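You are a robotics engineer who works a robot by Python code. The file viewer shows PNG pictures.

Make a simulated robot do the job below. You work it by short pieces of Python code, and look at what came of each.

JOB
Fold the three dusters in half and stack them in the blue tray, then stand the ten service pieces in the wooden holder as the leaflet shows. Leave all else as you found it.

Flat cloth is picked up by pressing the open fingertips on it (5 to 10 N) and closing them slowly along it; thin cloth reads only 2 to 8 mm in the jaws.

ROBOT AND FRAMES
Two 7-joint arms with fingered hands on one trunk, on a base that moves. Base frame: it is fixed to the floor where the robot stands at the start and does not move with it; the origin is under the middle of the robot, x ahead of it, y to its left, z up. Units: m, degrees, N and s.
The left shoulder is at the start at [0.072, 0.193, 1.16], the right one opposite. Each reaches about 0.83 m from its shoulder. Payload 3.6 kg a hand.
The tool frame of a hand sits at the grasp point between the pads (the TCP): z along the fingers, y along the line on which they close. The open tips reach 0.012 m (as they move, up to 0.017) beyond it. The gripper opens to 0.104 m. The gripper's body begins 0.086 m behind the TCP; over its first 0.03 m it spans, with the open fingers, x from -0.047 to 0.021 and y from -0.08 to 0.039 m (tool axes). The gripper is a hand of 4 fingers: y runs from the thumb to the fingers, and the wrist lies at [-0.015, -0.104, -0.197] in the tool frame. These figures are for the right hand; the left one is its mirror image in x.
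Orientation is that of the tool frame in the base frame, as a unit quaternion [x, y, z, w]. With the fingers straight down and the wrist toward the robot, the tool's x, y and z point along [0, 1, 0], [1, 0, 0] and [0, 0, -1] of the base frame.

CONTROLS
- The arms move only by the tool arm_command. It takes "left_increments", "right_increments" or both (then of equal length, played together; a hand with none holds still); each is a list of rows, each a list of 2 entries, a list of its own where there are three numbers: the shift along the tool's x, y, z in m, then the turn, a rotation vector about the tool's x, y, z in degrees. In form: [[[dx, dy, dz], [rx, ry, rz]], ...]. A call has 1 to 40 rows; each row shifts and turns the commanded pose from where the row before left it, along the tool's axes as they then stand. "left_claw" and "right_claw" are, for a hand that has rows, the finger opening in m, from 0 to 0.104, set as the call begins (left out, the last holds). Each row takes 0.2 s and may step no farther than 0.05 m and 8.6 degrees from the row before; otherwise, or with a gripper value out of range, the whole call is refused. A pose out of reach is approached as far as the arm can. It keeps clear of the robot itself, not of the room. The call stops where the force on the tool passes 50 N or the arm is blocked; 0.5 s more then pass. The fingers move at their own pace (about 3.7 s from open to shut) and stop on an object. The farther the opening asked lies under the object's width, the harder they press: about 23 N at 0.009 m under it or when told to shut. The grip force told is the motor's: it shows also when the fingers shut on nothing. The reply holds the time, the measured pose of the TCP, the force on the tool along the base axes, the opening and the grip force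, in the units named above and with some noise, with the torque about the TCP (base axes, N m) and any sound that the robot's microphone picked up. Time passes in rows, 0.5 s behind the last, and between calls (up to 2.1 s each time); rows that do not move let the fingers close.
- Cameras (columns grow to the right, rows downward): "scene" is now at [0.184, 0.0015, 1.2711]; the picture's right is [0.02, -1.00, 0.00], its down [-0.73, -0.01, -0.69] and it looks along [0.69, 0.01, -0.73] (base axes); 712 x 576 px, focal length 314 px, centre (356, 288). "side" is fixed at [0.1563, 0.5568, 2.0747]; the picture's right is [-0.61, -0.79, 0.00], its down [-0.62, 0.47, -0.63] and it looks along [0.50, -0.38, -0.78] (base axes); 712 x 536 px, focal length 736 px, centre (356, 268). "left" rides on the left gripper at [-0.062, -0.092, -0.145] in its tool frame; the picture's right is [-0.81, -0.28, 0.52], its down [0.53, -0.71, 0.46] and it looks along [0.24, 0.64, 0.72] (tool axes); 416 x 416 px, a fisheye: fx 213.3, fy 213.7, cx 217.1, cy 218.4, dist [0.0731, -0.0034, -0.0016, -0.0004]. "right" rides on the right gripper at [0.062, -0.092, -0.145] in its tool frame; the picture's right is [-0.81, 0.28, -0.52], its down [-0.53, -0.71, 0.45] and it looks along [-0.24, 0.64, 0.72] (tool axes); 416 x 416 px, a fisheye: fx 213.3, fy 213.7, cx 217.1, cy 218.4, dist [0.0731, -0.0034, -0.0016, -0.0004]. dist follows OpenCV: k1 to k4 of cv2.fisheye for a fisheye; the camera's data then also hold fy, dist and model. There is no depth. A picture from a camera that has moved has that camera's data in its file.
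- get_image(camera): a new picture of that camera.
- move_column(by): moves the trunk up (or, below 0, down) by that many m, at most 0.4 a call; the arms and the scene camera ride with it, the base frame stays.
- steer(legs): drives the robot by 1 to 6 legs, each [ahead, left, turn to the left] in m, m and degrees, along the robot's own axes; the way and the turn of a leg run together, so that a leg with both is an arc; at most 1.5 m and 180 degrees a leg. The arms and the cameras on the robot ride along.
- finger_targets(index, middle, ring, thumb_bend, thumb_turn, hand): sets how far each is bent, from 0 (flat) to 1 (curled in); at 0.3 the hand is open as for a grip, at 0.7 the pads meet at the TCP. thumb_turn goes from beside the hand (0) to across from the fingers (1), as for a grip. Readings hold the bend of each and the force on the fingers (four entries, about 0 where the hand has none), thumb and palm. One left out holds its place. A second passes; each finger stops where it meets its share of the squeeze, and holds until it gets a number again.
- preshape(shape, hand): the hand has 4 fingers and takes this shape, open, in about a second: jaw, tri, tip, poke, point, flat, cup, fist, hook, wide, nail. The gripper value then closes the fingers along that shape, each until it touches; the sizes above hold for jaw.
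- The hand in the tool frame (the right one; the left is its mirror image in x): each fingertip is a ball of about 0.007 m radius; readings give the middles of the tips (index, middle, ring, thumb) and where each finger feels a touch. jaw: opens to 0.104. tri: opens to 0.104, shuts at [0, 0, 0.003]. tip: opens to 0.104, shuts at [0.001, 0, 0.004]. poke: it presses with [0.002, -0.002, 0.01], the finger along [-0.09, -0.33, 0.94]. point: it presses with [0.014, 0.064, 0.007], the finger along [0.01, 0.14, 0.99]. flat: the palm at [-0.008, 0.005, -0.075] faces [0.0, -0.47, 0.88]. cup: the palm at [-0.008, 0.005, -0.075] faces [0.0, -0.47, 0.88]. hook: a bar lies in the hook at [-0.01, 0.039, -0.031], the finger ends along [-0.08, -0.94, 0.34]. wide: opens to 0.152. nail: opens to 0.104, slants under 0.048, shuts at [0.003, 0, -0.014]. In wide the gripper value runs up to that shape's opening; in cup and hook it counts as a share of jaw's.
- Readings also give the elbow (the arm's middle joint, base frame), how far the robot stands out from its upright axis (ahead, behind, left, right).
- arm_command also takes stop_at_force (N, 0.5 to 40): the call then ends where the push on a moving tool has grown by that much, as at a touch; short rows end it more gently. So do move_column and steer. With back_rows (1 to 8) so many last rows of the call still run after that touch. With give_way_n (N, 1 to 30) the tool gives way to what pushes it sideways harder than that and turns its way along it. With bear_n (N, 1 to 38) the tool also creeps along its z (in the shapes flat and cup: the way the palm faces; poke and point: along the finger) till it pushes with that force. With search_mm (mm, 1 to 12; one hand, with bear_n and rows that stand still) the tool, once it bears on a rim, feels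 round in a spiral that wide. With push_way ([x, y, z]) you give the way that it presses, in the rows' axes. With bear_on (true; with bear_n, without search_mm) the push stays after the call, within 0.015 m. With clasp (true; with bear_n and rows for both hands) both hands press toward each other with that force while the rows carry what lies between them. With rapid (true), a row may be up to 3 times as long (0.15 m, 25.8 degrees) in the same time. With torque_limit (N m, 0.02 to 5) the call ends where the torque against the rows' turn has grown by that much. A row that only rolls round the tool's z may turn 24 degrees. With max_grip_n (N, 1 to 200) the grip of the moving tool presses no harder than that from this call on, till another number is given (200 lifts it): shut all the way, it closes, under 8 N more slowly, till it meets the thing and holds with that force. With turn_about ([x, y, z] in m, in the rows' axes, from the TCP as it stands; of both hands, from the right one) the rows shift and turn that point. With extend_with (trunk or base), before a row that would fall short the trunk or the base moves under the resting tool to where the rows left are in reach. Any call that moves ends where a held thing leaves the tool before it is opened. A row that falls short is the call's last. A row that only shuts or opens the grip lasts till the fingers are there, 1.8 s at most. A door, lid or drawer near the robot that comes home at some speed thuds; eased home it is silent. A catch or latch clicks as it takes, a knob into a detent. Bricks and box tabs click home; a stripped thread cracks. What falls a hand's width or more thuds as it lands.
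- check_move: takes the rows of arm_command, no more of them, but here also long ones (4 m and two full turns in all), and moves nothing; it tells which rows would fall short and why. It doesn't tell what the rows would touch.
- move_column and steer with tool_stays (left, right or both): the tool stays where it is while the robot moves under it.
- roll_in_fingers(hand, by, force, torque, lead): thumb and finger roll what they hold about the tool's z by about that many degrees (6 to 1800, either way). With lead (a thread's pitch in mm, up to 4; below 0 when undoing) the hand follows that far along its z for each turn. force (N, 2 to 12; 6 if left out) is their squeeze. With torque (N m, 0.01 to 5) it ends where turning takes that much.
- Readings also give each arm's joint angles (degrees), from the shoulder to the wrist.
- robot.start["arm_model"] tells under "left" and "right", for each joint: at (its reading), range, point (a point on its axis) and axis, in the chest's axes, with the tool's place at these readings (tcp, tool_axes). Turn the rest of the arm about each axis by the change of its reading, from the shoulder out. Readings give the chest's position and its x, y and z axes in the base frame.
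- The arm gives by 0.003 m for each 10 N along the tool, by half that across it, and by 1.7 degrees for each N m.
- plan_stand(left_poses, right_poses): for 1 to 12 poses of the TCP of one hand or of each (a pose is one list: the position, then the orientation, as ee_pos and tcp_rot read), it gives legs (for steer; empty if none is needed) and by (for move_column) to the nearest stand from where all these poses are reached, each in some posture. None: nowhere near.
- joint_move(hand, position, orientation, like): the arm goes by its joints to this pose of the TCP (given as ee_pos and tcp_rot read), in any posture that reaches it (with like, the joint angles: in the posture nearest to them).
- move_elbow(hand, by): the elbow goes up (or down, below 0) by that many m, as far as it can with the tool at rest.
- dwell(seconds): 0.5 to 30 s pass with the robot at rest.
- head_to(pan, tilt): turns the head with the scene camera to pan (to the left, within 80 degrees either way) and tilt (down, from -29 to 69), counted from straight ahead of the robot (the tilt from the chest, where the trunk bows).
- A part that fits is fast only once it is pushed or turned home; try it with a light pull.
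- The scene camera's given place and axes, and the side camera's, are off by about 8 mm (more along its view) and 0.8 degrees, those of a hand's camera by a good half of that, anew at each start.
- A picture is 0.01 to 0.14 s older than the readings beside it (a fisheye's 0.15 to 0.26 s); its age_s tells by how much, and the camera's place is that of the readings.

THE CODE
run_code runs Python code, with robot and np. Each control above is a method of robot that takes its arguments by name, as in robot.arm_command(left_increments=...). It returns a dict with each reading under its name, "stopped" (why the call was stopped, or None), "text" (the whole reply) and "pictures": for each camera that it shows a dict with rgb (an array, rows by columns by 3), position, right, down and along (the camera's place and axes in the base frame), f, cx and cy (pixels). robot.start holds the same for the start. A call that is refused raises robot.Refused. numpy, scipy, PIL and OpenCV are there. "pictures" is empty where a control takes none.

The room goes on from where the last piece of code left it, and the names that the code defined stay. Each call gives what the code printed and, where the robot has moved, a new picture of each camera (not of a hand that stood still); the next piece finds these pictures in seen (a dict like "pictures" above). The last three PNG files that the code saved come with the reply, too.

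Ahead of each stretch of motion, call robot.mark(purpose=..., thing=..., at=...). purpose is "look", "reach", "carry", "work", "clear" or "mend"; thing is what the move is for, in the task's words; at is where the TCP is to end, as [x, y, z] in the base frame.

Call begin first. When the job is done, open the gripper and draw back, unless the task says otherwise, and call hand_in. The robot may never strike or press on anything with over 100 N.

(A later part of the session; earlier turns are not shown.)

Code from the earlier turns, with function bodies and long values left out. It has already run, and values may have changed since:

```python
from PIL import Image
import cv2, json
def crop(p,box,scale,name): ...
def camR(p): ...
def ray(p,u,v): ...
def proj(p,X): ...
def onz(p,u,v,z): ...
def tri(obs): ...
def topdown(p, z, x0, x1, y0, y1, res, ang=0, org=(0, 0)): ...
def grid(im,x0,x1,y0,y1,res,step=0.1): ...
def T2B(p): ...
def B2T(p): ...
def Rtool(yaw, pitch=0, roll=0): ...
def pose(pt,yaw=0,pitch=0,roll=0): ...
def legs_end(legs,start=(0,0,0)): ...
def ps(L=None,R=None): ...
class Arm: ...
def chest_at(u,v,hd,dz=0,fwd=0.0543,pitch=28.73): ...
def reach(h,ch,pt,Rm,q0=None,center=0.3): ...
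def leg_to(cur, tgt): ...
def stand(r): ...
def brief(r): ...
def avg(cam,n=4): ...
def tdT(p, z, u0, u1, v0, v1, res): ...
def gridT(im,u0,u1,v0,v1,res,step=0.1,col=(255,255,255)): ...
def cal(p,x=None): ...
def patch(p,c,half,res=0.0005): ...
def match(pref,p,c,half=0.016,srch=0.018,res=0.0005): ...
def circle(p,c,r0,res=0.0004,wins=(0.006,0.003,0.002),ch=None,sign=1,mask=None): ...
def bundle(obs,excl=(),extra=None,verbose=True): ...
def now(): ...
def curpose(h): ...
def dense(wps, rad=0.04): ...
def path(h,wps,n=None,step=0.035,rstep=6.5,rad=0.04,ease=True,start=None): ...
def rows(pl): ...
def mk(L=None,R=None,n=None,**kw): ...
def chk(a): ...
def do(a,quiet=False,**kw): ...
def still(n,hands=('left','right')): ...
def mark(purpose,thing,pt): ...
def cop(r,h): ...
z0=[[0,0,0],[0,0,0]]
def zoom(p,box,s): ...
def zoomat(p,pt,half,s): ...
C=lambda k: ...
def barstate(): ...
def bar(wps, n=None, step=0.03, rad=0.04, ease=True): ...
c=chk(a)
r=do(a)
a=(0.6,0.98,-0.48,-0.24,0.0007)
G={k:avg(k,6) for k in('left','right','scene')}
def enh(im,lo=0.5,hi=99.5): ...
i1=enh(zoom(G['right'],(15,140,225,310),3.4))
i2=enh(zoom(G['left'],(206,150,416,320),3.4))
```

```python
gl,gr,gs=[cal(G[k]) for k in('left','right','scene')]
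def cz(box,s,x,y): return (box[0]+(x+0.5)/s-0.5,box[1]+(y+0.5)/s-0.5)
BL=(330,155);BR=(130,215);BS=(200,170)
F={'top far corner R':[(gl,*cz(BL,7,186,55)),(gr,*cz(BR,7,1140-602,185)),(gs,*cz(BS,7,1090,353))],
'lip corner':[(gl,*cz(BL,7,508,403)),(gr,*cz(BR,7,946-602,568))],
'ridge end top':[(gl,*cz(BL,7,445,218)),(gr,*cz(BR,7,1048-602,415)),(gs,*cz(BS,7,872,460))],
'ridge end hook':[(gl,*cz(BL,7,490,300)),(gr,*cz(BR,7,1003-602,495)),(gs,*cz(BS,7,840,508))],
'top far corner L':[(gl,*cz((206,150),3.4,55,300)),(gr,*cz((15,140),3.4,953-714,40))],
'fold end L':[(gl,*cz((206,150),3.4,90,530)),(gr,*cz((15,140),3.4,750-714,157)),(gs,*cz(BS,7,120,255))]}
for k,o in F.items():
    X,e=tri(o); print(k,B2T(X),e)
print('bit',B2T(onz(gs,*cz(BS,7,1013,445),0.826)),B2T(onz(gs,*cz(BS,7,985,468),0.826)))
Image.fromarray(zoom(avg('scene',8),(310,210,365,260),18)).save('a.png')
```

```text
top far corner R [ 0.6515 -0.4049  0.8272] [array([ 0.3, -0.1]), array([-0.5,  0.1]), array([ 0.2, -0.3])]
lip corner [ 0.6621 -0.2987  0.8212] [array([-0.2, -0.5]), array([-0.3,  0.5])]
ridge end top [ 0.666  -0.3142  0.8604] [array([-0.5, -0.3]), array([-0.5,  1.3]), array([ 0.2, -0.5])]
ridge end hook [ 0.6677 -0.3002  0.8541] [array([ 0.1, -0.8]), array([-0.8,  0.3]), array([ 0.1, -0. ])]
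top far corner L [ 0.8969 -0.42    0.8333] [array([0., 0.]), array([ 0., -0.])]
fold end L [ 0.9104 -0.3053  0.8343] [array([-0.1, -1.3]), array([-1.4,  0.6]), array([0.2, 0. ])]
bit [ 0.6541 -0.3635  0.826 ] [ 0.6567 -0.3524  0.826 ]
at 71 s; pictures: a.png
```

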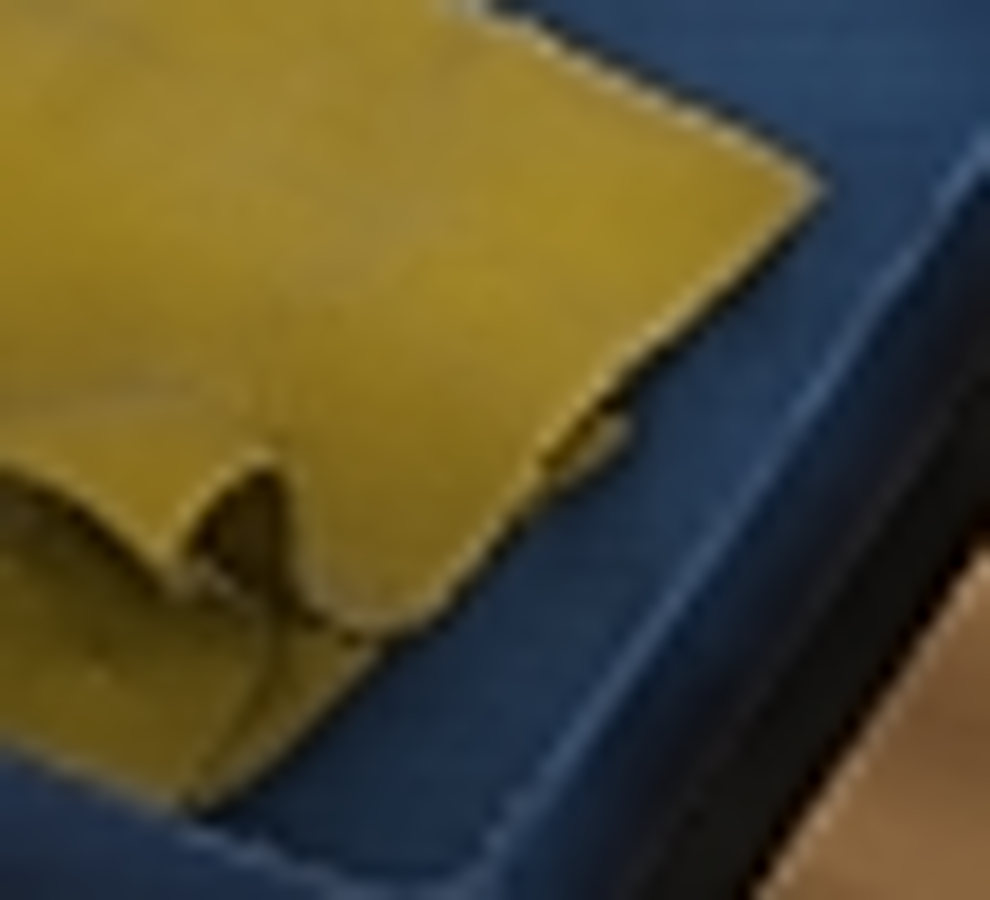

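```python
def sweep(ps,box,zs,res=0.001,win=5):
    u0,u1,v0,v1=box; cost=[]
    for z in zs:
        ims=[]
        for p in ps:
            f=tdT(p,z,u0,u1,v0,v1,res).astype(np.float32); f=np.log(f[...,0]+f[...,1]+20)
            f=cv2.GaussianBlur(f,(0,0),1.2)-cv2.GaussianBlur(f,(0,0),8); ims.append(f)
        a,b=ims[:2]; g=lambda x:cv2.GaussianBlur(x,(0,0),win)
        cost.append(g(a*b)/np.sqrt(g(a*a)*g(b*b)+1e-9))
    cost=np.array(cost); return np.array(zs)[cost.argmax(0)],cost.max(0)
box=(0.63,0.93,-0.45,-0.27)
H,Q=sweep([gl,gr],box,np.arange(0.82,0.875,0.001))
for u in np.arange(0.90,0.66,-0.02):
    j=int((0.93-u)/0.001); print('%.2f'%u,' '.join('%3d'%((H[int((v+0.45)/0.001),j]-0.82)*1000) for v in np.arange(-0.42,-0.285,0.01)))
for o in ([(gl,*cz((206,150),3.4,350,392)),(gr,*cz((15,140),3.4,950-714,297))],[(gl,*cz((206,150),3.4,500,303)),(gr,*cz((15,140),3.4,1080-714,385))],[(gl,*cz((206,150),3.4,490,220)),(gr,*cz((15,140),3.4,1150-714,355))]):
    X,e=tri(o); print(B2T(X),e)
a=(0.63,0.95,-0.45,-0.26,0.0005)
Image.fromarray(np.vstack([np.hstack([gridT(enh(tdT(p,z,*a)),*a,0.05) for p in(gl,gr)]) for z in(0.835,0.845)])).save('a.png')
```

```text
0.90   0   0   0   0   0   0   0   1   0   0   3  17   0  17
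0.88   0   2   6   5   5   9  12  11  17   0   9  29  41  41
0.86   0   6  15  25  37  52  26  37  46  53   6  20  42  18
0.84   0   6  15  25  35  46  55  19  13  13   0  13  36  51
0.82  21  10  21  31  41  51   4  13  45  19  33  17  39  55
0.80   0   8  18  29  39  49  55   8  21   0   3  21  36  52
0.78   0  10  21  31  41  51   0  10  19  27  38  18  39  53
0.76   0   8  19  30  41  51   5  13  18  28  38  26  45  52
0.74   0   4  13  22  32  42  52  55  19  30  13  31  46  55
0.72   0   0   7  17  28  39  52   4  14  19  22  30  35  28
0.70  13   0   6  19  31  42  53  55   8  23  36  42  43  37
0.68   0   0   3  12  18   7  16  23  28  22  30  42  12  17
[ 0.8004 -0.2858  0.8723] [array([-0.6, -1.5]), array([-1.1,  1.2])]
[ 0.7513 -0.2789  0.8828] [array([-0.6, -1.3]), array([-0.9,  1.1])]
[ 0.7379 -0.3015  0.8835] [array([-0. , -0.1]), array([-0.1,  0.1])]
at 71 s; pictures: a.png
```

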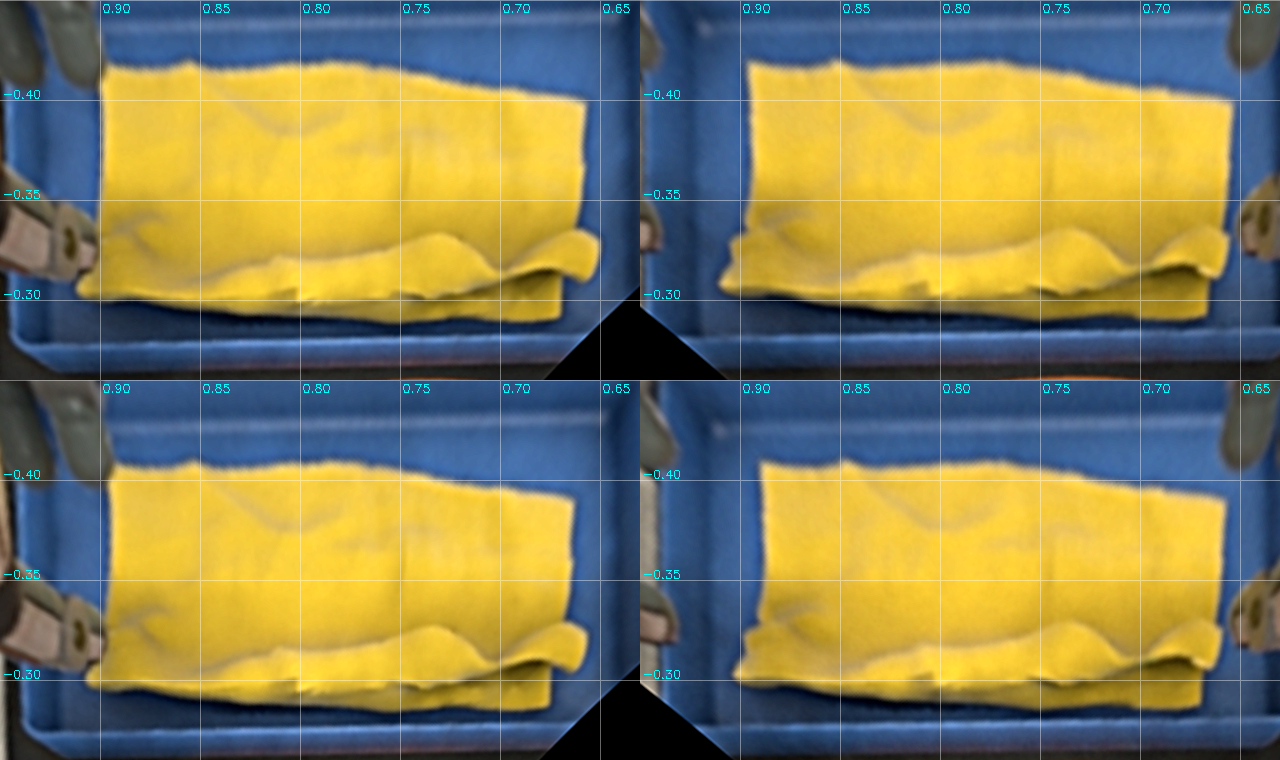

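```python
def sideview(p,pos,R,x=0.0,res=0.0004,yr=(-0.11,0.08),zr=(-0.13,0.03)):
    ys=np.arange(*yr,res); zs=np.arange(*zr,res); Zz,Y=np.meshgrid(zs,ys,indexing='ij')
    W=T2B(pos)+np.stack([np.full_like(Y,x),Y,Zz],-1)@R.T
    uv=proj(p,W).astype(np.float32); im=cv2.remap(p['rgb'],uv[...,0],uv[...,1],cv2.INTER_CUBIC); im=np.clip(im*1.5,0,255).astype(np.uint8); ov=im.copy()
    for y in np.arange(-0.1,0.081,0.02):
        c=int((y-yr[0])/res); cv2.line(ov,(c,0),(c,im.shape[0]),(255,255,255),1); cv2.putText(ov,'%d'%round(y*1000),(c+2,12),0,0.4,(255,0,0),1)
    for z in np.arange(-0.12,0.03,0.02):
        c=int((z-zr[0])/res); cv2.line(ov,(0,c),(im.shape[1],c),(255,255,255),1); cv2.putText(ov,'%d'%round(z*1000),(2,c-2),0,0.4,(255,0,0),1)
    return cv2.addWeighted(im,0.5,ov,0.5,0)
pl,Rl=curpose('left'); pr,Rr=curpose('right')
Image.fromarray(np.vstack([np.hstack([sideview(gr,pl,Rl),sideview(gl,pr,Rr)]),np.hstack([sideview(gl,pl,Rl,-0.004),sideview(gr,pr,Rr,0.004)])])).save('a.png')
```

```text
at 71 s; pictures: a.png
```

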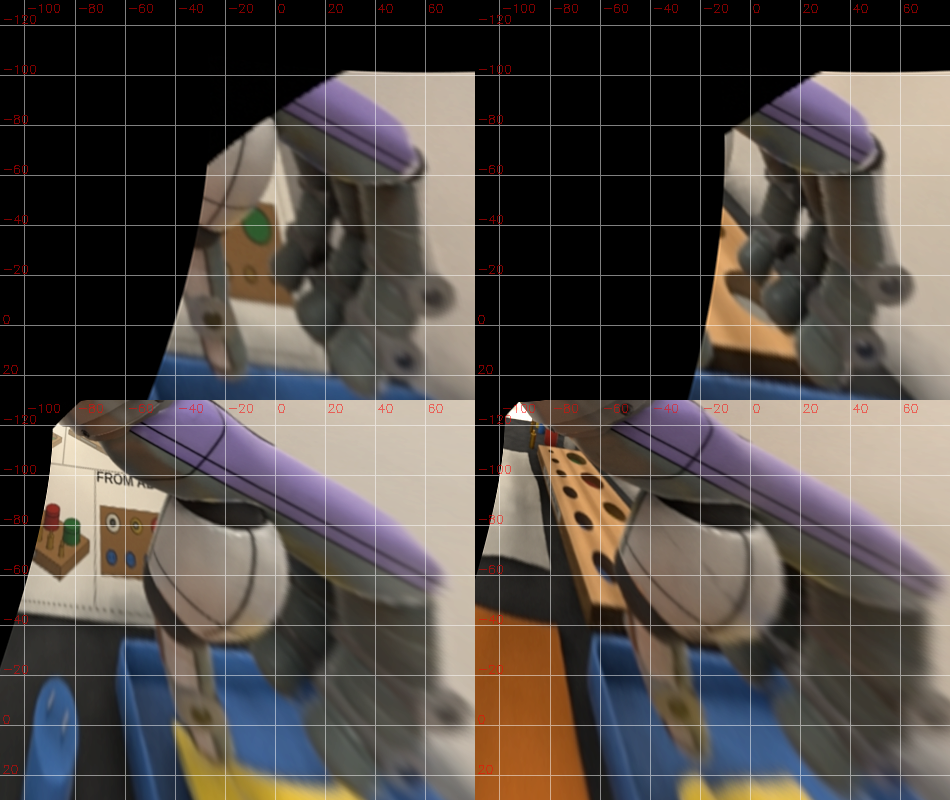

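```python
for o in ([(gl,*cz((206,150),3.4,350,392)),(gr,*cz((15,140),3.4,950-714,297)),(gs,*cz(BS,7,385,355))],[(gl,*cz((206,150),3.4,465,322)),(gr,*cz((15,140),3.4,1075-714,385)),(gs,*cz(BS,7,530,408))],
  [(gl,*cz((206,150),3.4,305,367)),(gr,*cz((15,140),3.4,965-714,268)),(gs,*cz(BS,7,400,313))],[(gl,*cz((206,150),3.4,490,220)),(gr,*cz((15,140),3.4,1150-714,355)),(gs,*cz(BS,7,640,352))],[(gl,*cz((206,150),3.4,575,212)),(gr,*cz((15,140),3.4,1210-714,432)),(gs,*cz(BS,7,740,452))]):
    X,e=tri(o); print(B2T(X),e)
G={k:avg(k,8) for k in('left','right','scene')}
Image.fromarray(np.vstack([enh(zoom(G['scene'],(205,185,305,245),12)),enh(zoom(G['right'],(15,160,135,250),10))])).save('a.png')
```

```text
[ 0.8024 -0.294   0.8547] [array([-2. , -0.1]), array([0.4, 3.4]), array([-0. , -1.1])]
[ 0.7557 -0.2938  0.8539] [array([ 0.5, -1.4]), array([-1.9,  0.1]), array([0.3, 0. ])]
[ 0.8092 -0.3101  0.8523] [array([0.3, 0.3]), array([-1. ,  0.5]), array([ 0.6, -0.6])]
[ 0.7344 -0.3125  0.8668] [array([-1.9,  0.5]), array([2.3, 1.5]), array([-0.8,  0. ])]
[ 0.7033 -0.3072  0.8502] [array([-1.7, -0.6]), array([1. , 1.4]), array([-0.6,  0.2])]
at 71 s; pictures: a.png
```

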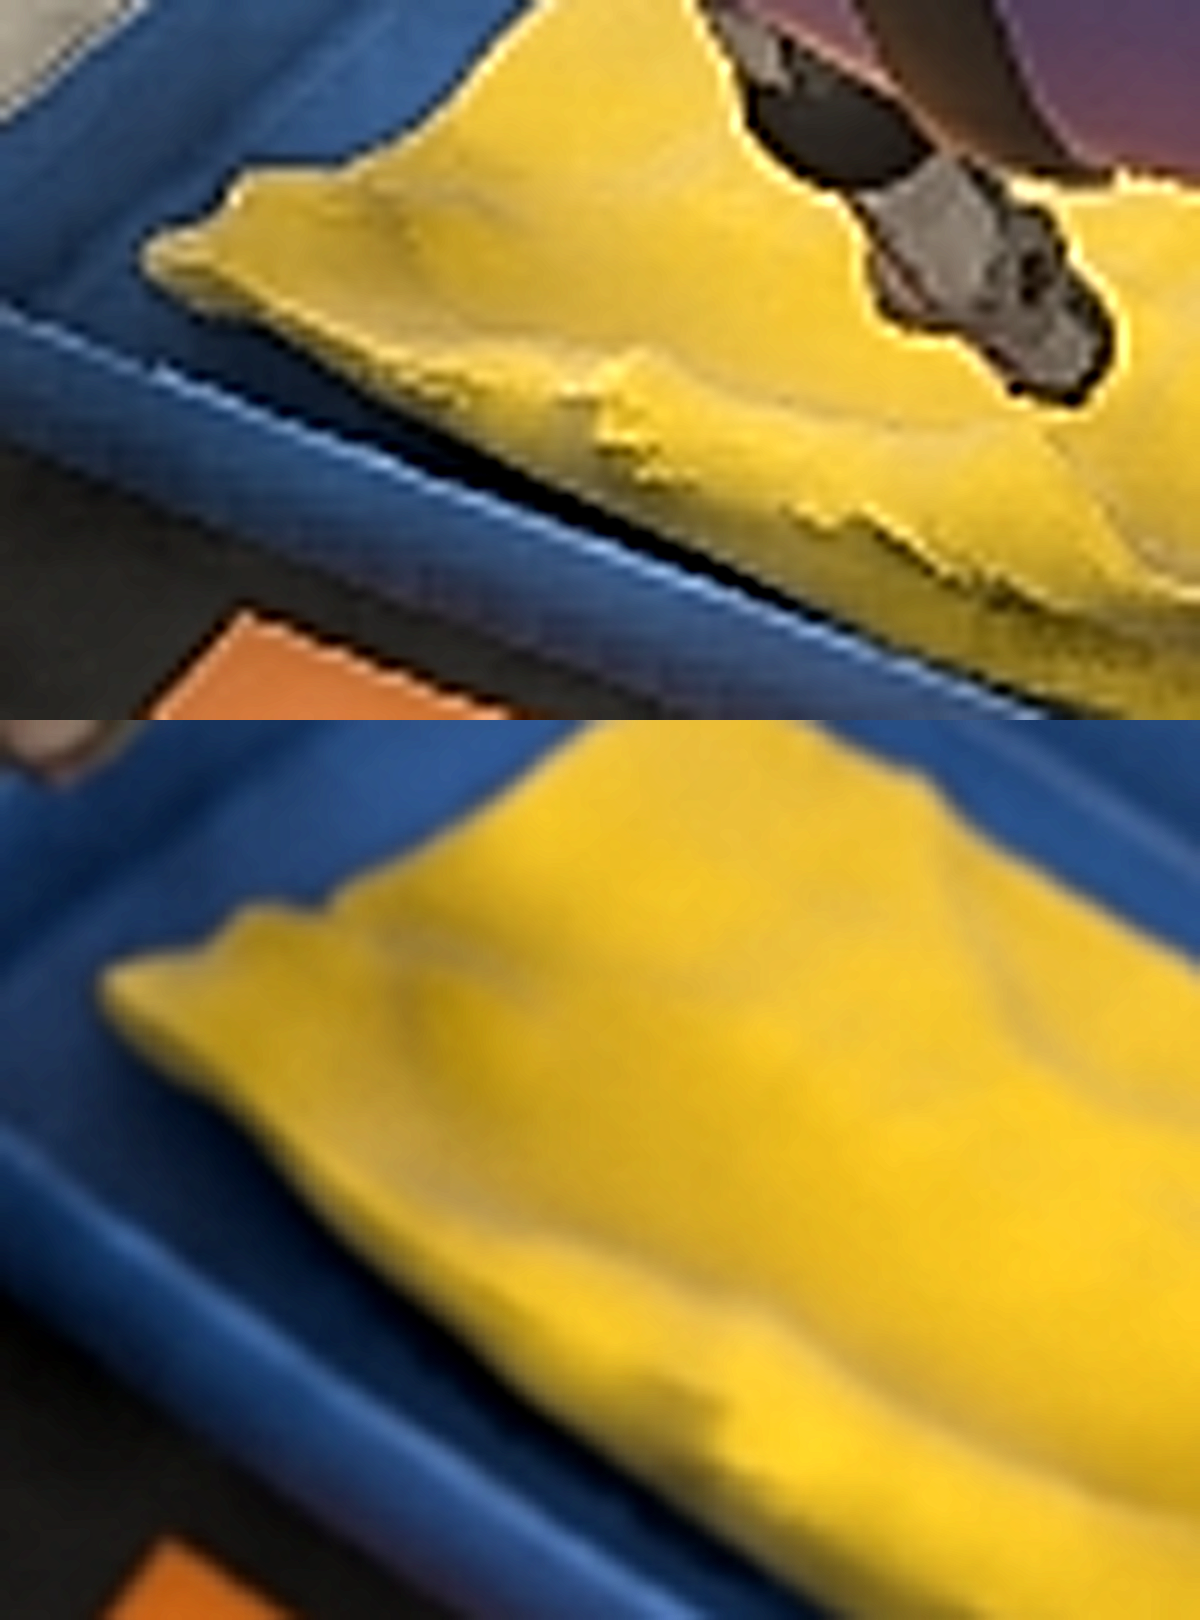

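```python
mark('mend','yellow duster',[0.684,-0.320,0.844])
R8=Rtool(1.2,6)
a=mk(L=[([0.864,-0.322,0.885],R8)],R=[([0.684,-0.316,0.88],R8),([0.684,-0.319,0.846],R8)],n=9,rad=0.02)
r=do(a,left_claw=0.04,right_claw=0.04)
G={k:avg(k,3) for k in('left','right')}
pl,pr=curpose('left')[0],curpose('right')[0]
Image.fromarray(np.hstack([enh(zoomat(G['left'],[0.78,-0.32,0.84],110,3)),enh(zoomat(G['right'],pr,55,6))])).save('a.png')
```

```text
left T [ 0.8647 -0.3229  0.8853] F [-0.2, 0.0, -0.2] w 0.0376 gf 0.1 q [102  50 -80  79  76 -42   6] elb [0.86 0.09 1.1 ]
right T [ 0.6841 -0.3199  0.8486] F [1.3, -2.5, 5.9] w 0.0375 gf 0.1 q [103   0 -92  77  33 -94 104] elb [ 0.38 -0.24  1.07]
stand (np.float64(0.3681), np.float64(0.1636), np.float64(26.07)) chest [0.6081, 0.3739, 1.1692] t 73.6 stopped None
>> right_touch: [-, -, -, [0.0001, -0.0414, -0.0116]]
>> left joints allow a turn about the tool's z of: [60.0, -130.0]
>> right joints allow a turn about the tool's z of: [40.0, -150.0]
at 74 s; pictures: scene, right, left, side, a.png
```

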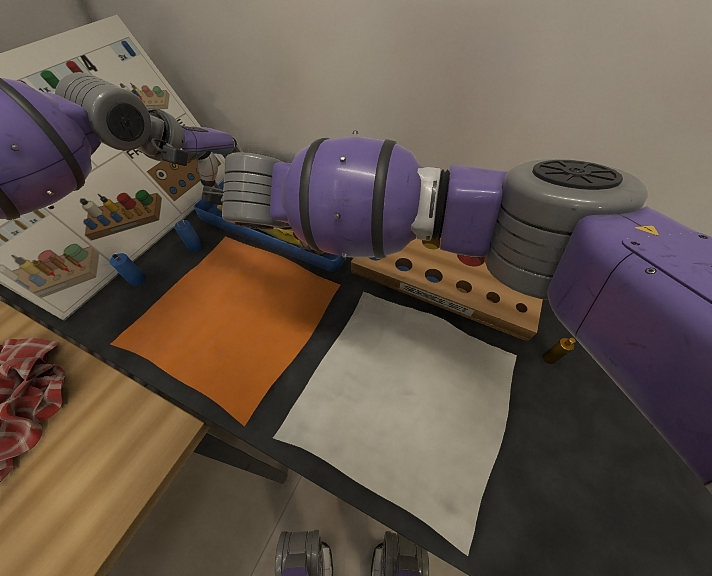

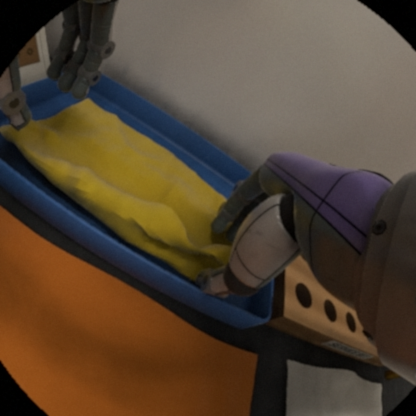

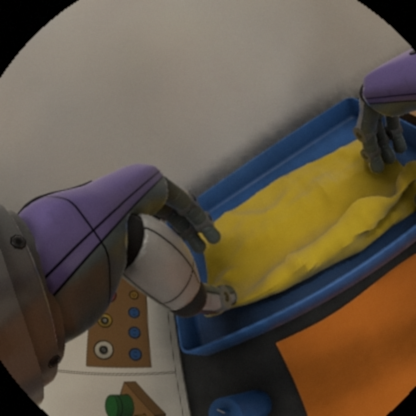

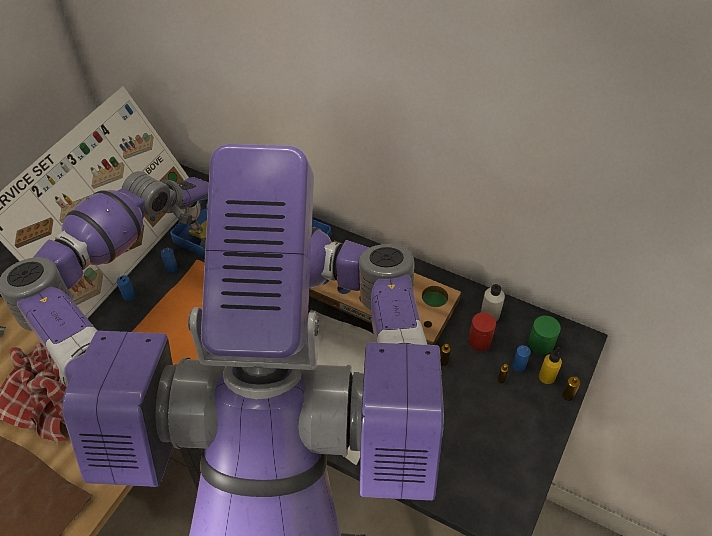

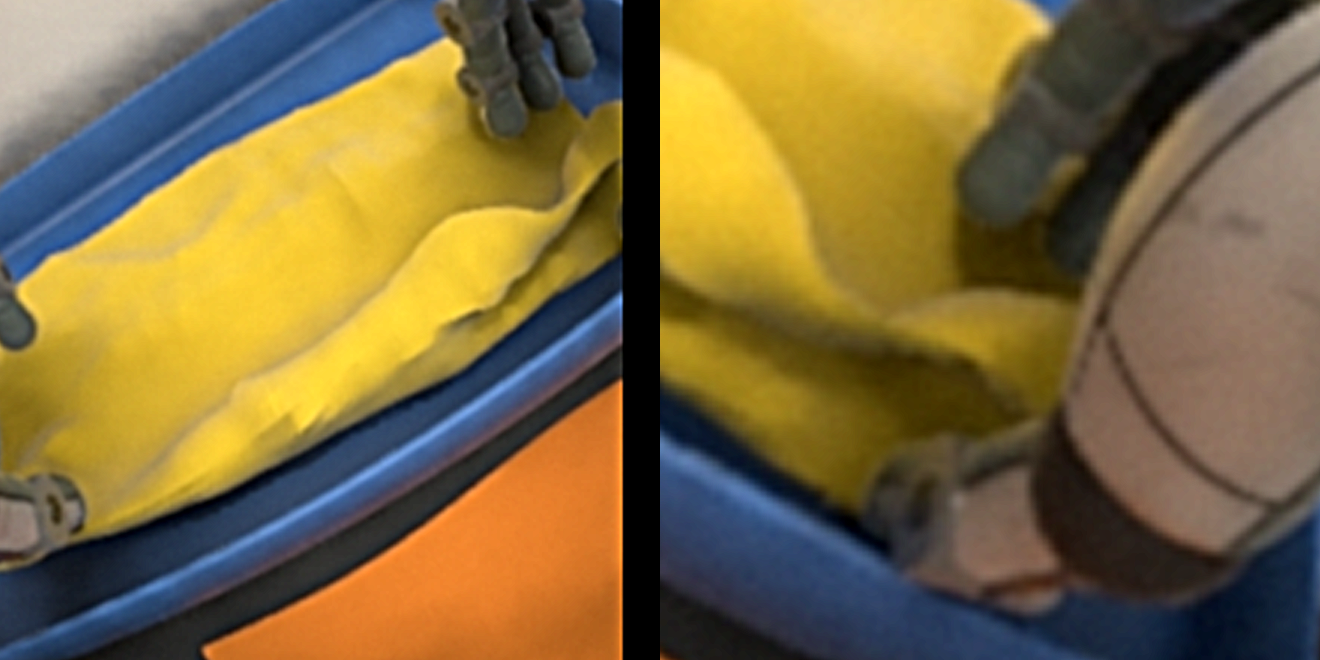

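```python
a=mk(R=[([0.684,-0.324,0.8485],R8)],n=1); a['right_increments']+=[z0]*2+[[[0,0,0.002],[0,0,0]]]*2+[z0]*4
r=do(a,right_claw=0.0); print(r['right_fingertips'])
if r['stopped'] is None:
    r=do(mk(R=[([0.688,-0.345,0.875],R8)],n=5)); print(r['right_fingertips'])
G={k:avg(k,3) for k in('left','right')}
Image.fromarray(np.hstack([enh(zoomat(G['left'],[0.78,-0.32,0.84],110,3)),enh(zoomat(G['right'],[0.76,-0.32,0.84],110,3))])).save('a.png')
```

```text
left T [ 0.8649 -0.3229  0.8853] F [-0.2, 0.1, -0.2] w 0.0376 gf 0.1 q [102  50 -80  79  76 -42   6] elb [0.86 0.09 1.1 ]
right T [ 0.6839 -0.3235  0.8421] F [-0.6, 0.3, 0.5] w 0.0 gf 22.5 q [103   0 -94  76  34 -93 104] elb [ 0.38 -0.24  1.07]
stand (np.float64(0.3681), np.float64(0.1636), np.float64(26.07)) chest [0.6083, 0.3739, 1.169] t 75.9 stopped None
>> left_mean force: [-0.25, 0.03, -0.18]
>> right_mean force: [-0.61, 0.23, 0.4]
>> right joints allow a turn about the tool's z of: [40.0, -140.0]
[[0.0095, 0.0038, 0.0056], [-0.0111, 0.0058, 0.0047], [-0.0277, 0.0005, -0.0004], [-0.0011, -0.0056, 0.0039]]
left T [ 0.8649 -0.3229  0.8852] F [-0.2, 0.0, -0.1] w 0.0376 gf 0.0 q [102  50 -80  79  76 -42   6] elb [0.86 0.09 1.1 ]
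right T [ 0.6874 -0.3451  0.8753] F [-0.3, 0.3, -0.1] w 0.0 gf 22.7 q [106   0 -91  74  36 -93 100] elb [ 0.38 -0.25  1.09]
stand (np.float64(0.3681), np.float64(0.1636), np.float64(26.07)) chest [0.6083, 0.3739, 1.1691] t 77.4 stopped None
>> right joints allow a turn about the tool's z of: [40.0, -140.0]
[[0.006, 0.005, 0.0062], [-0.0126, 0.0058, 0.0049], [-0.0277, 0.0005, -0.0004], [-0.0039, -0.0059, 0.0038]]
at 77 s; pictures: scene, right, side, a.png
```

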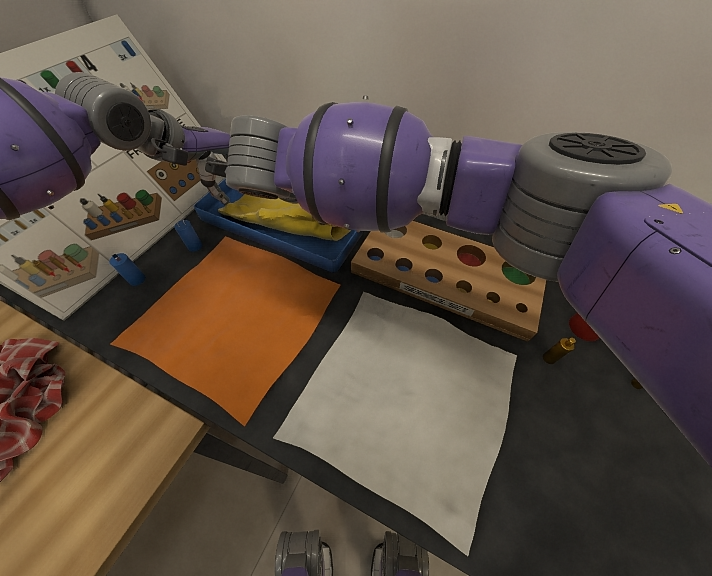

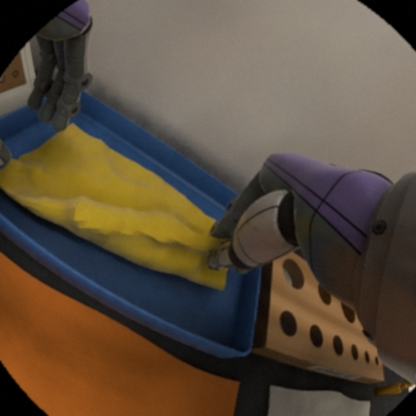

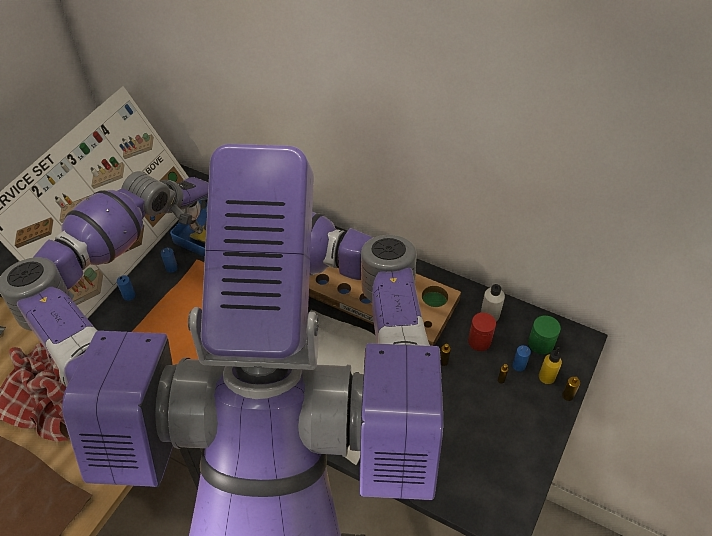

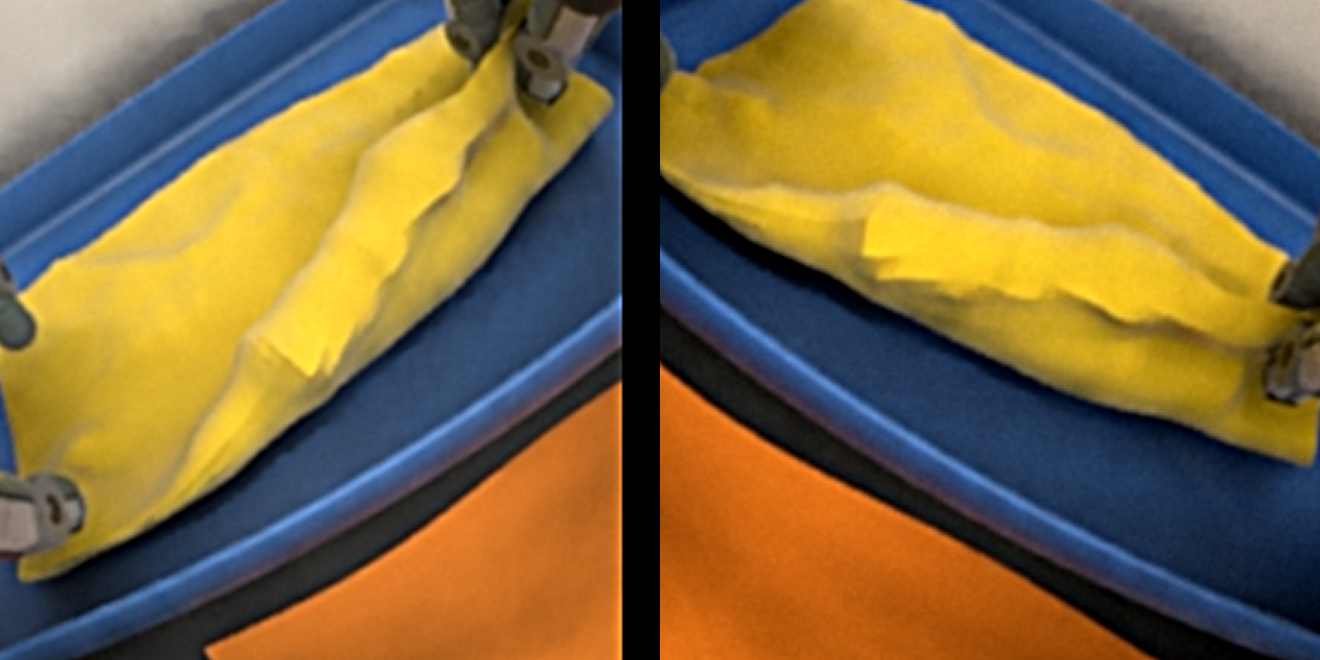

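```python
G={k:avg(k,4) for k in('left','right','scene')}; gl,gr,gs=[cal(G[k]) for k in('left','right','scene')]
a=(0.63,0.95,-0.45,-0.26,0.0007)
Image.fromarray(np.vstack([np.hstack([gridT(enh(tdT(p,z,*a)),*a,0.025) for p in(gl,gr,gs)]) for z in(0.83,0.843,0.856)])).save('a.png')
```

```text
at 77 s; pictures: a.png
```

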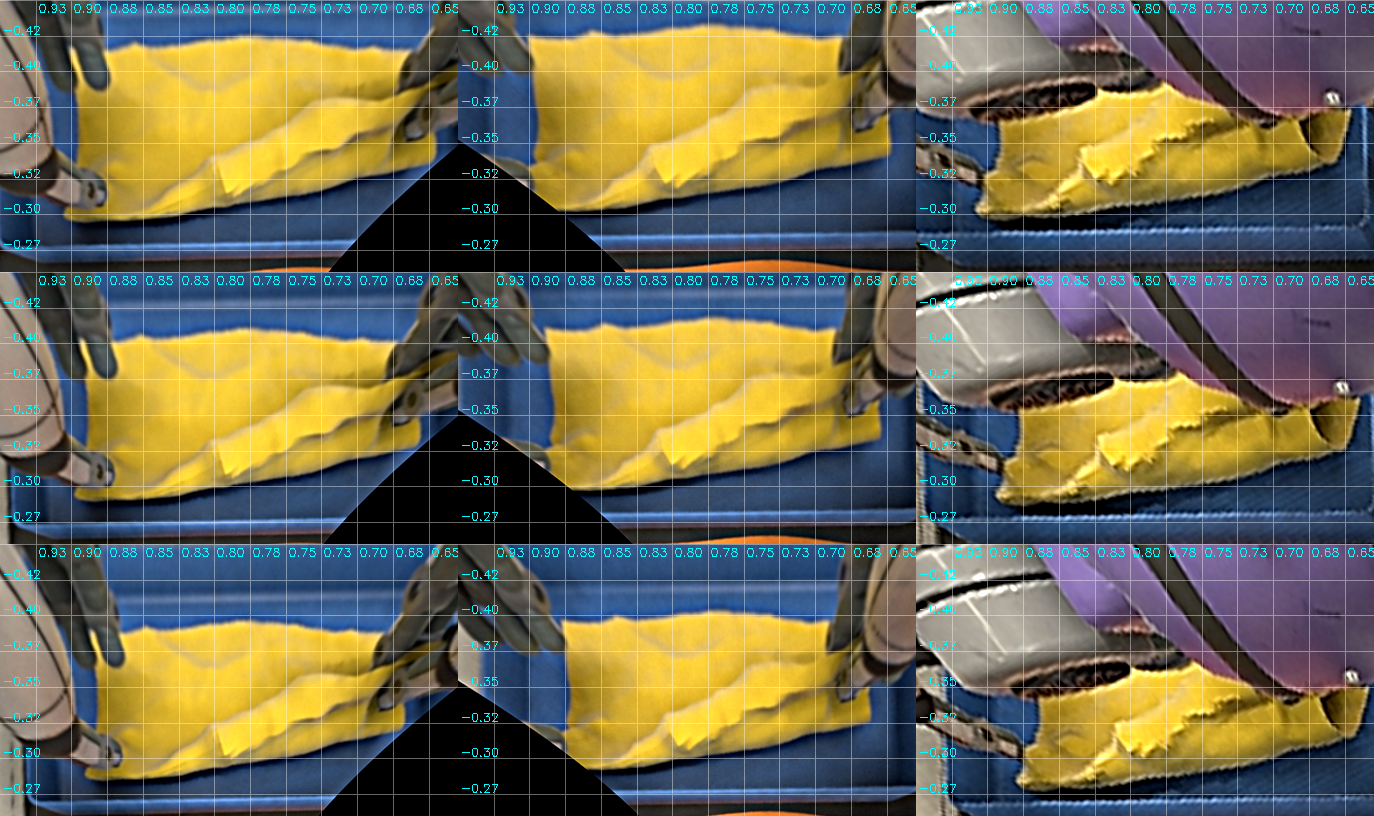

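```python
mark('mend','yellow duster',[0.684,-0.395,0.915])
a=mk(R=[([0.684,-0.395,0.915],Rtool(1.2,15))],n=7)
r=do(a)
G={k:avg(k,4) for k in('left','right','scene')}; gl,gr,gs=[cal(G[k]) for k in('left','right','scene')]
a=(0.63,0.95,-0.45,-0.26,0.0007)
Image.fromarray(np.vstack([np.hstack([gridT(enh(tdT(p,z,*a)),*a,0.025) for p in(gl,gr,gs)]) for z in(0.83,0.85)])).save('a.png')
Image.fromarray(np.hstack([enh(zoomat(G['left'],[0.78,-0.34,0.85],110,3)),enh(zoomat(G['right'],[0.76,-0.34,0.85],110,3))])).save('b.png')
```

```text
left T [ 0.8649 -0.3229  0.8851] F [-0.1, 0.1, 0.0] w 0.0376 gf 0.0 q [102  50 -80  79  76 -42   6] elb [0.86 0.09 1.1 ]
right T [ 0.6845 -0.3951  0.9148] F [-0.5, 0.4, -0.2] w 0.0 gf 23.3 q [110   2 -94  72  32 -91  98] elb [ 0.38 -0.25  1.11]
stand (np.float64(0.3681), np.float64(0.1636), np.float64(26.07)) chest [0.6082, 0.3741, 1.1699] t 79.3 stopped None
>> right joints allow a turn about the tool's z of: [40.0, -130.0]
at 79 s; pictures: scene, right, side, a.png, b.png
```

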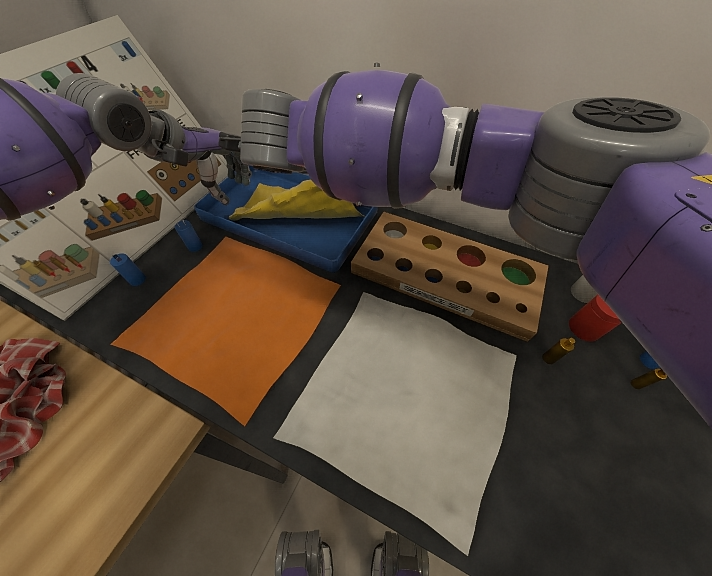

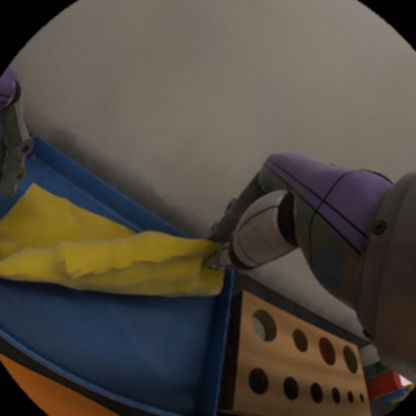

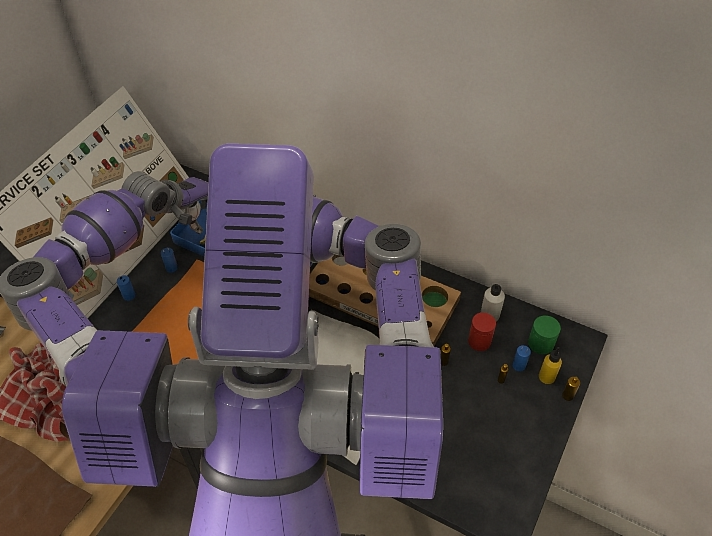

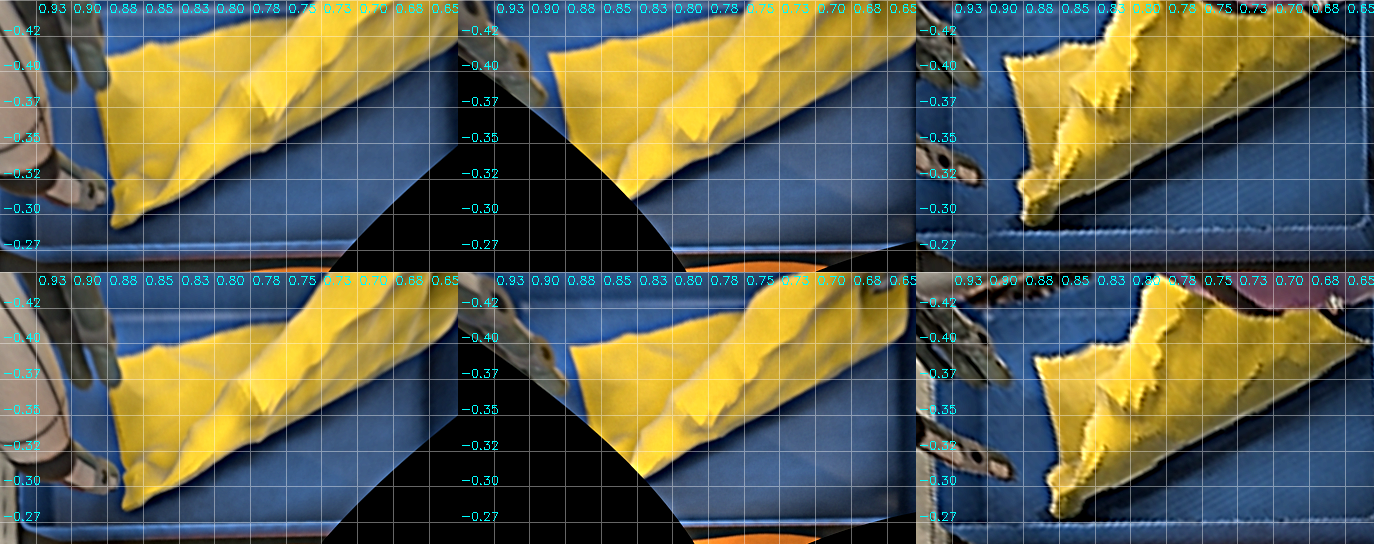

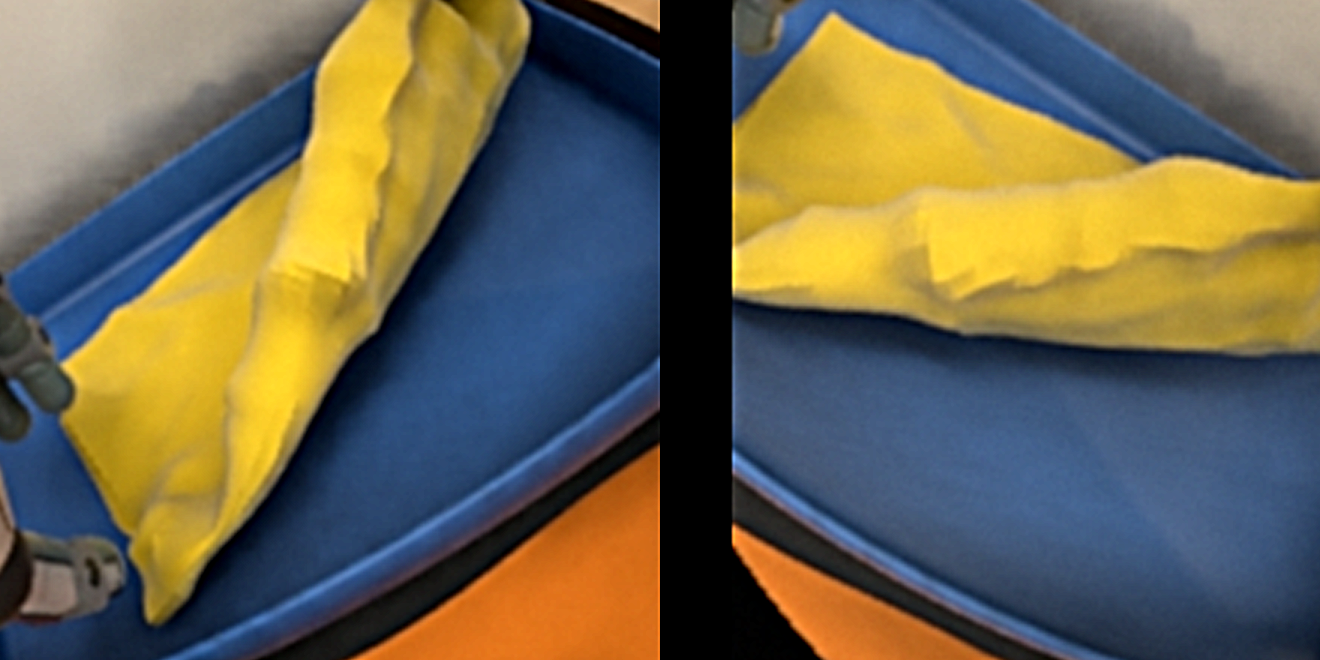

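```python
mark('mend','yellow duster',[0.677,-0.326,0.844])
a=mk(R=[([0.683,-0.385,0.902],Rtool(1.2,20)),([0.680,-0.35,0.88],Rtool(1.2,26)),([0.677,-0.326,0.846],Rtool(1.2,28))],step=0.012,rstep=3,rad=0.02)
c=chk(a)
r=do(a,stop_at_force=4)
G={k:avg(k,4) for k in('left','right','scene')}; gl,gr,gs=[cal(G[k]) for k in('left','right','scene')]
a=(0.60,0.95,-0.46,-0.26,0.0007)
Image.fromarray(np.hstack([gridT(enh(tdT(p,0.83,*a)),*a,0.025) for p in(gl,gr)])).save('a.png')
Image.fromarray(np.hstack([enh(zoomat(G['left'],[0.78,-0.34,0.85],110,3)),enh(zoomat(G['right'],[0.74,-0.34,0.85],110,3))])).save('b.png')
```

```text
check: every row is in reach
right fingertips at the last pose, as now bent (base frame): [[1.056, 0.077, 0.844], [1.039, 0.069, 0.844], [1.023, 0.07, 0.846], [1.044, 0.083, 0.839]]
left T [ 0.8648 -0.323   0.8854] F [-0.1, -0.1, 0.1] w 0.0376 gf 0.1 q [102  50 -80  79  76 -42   6] elb [0.86 0.09 1.1 ]
right T [ 0.6774 -0.3258  0.8458] F [-0.4, 0.3, 0.3] w 0.0 gf 23.1 q [  98   -2 -100   80   10 -103  111] elb [ 0.39 -0.22  1.04]
stand (np.float64(0.3681), np.float64(0.1636), np.float64(26.07)) chest [0.6083, 0.3738, 1.1688] t 83.8 stopped None
>> right joints allow a turn about the tool's z of: [50.0, -110.0]
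at 84 s; pictures: scene, right, side, a.png, b.png
```

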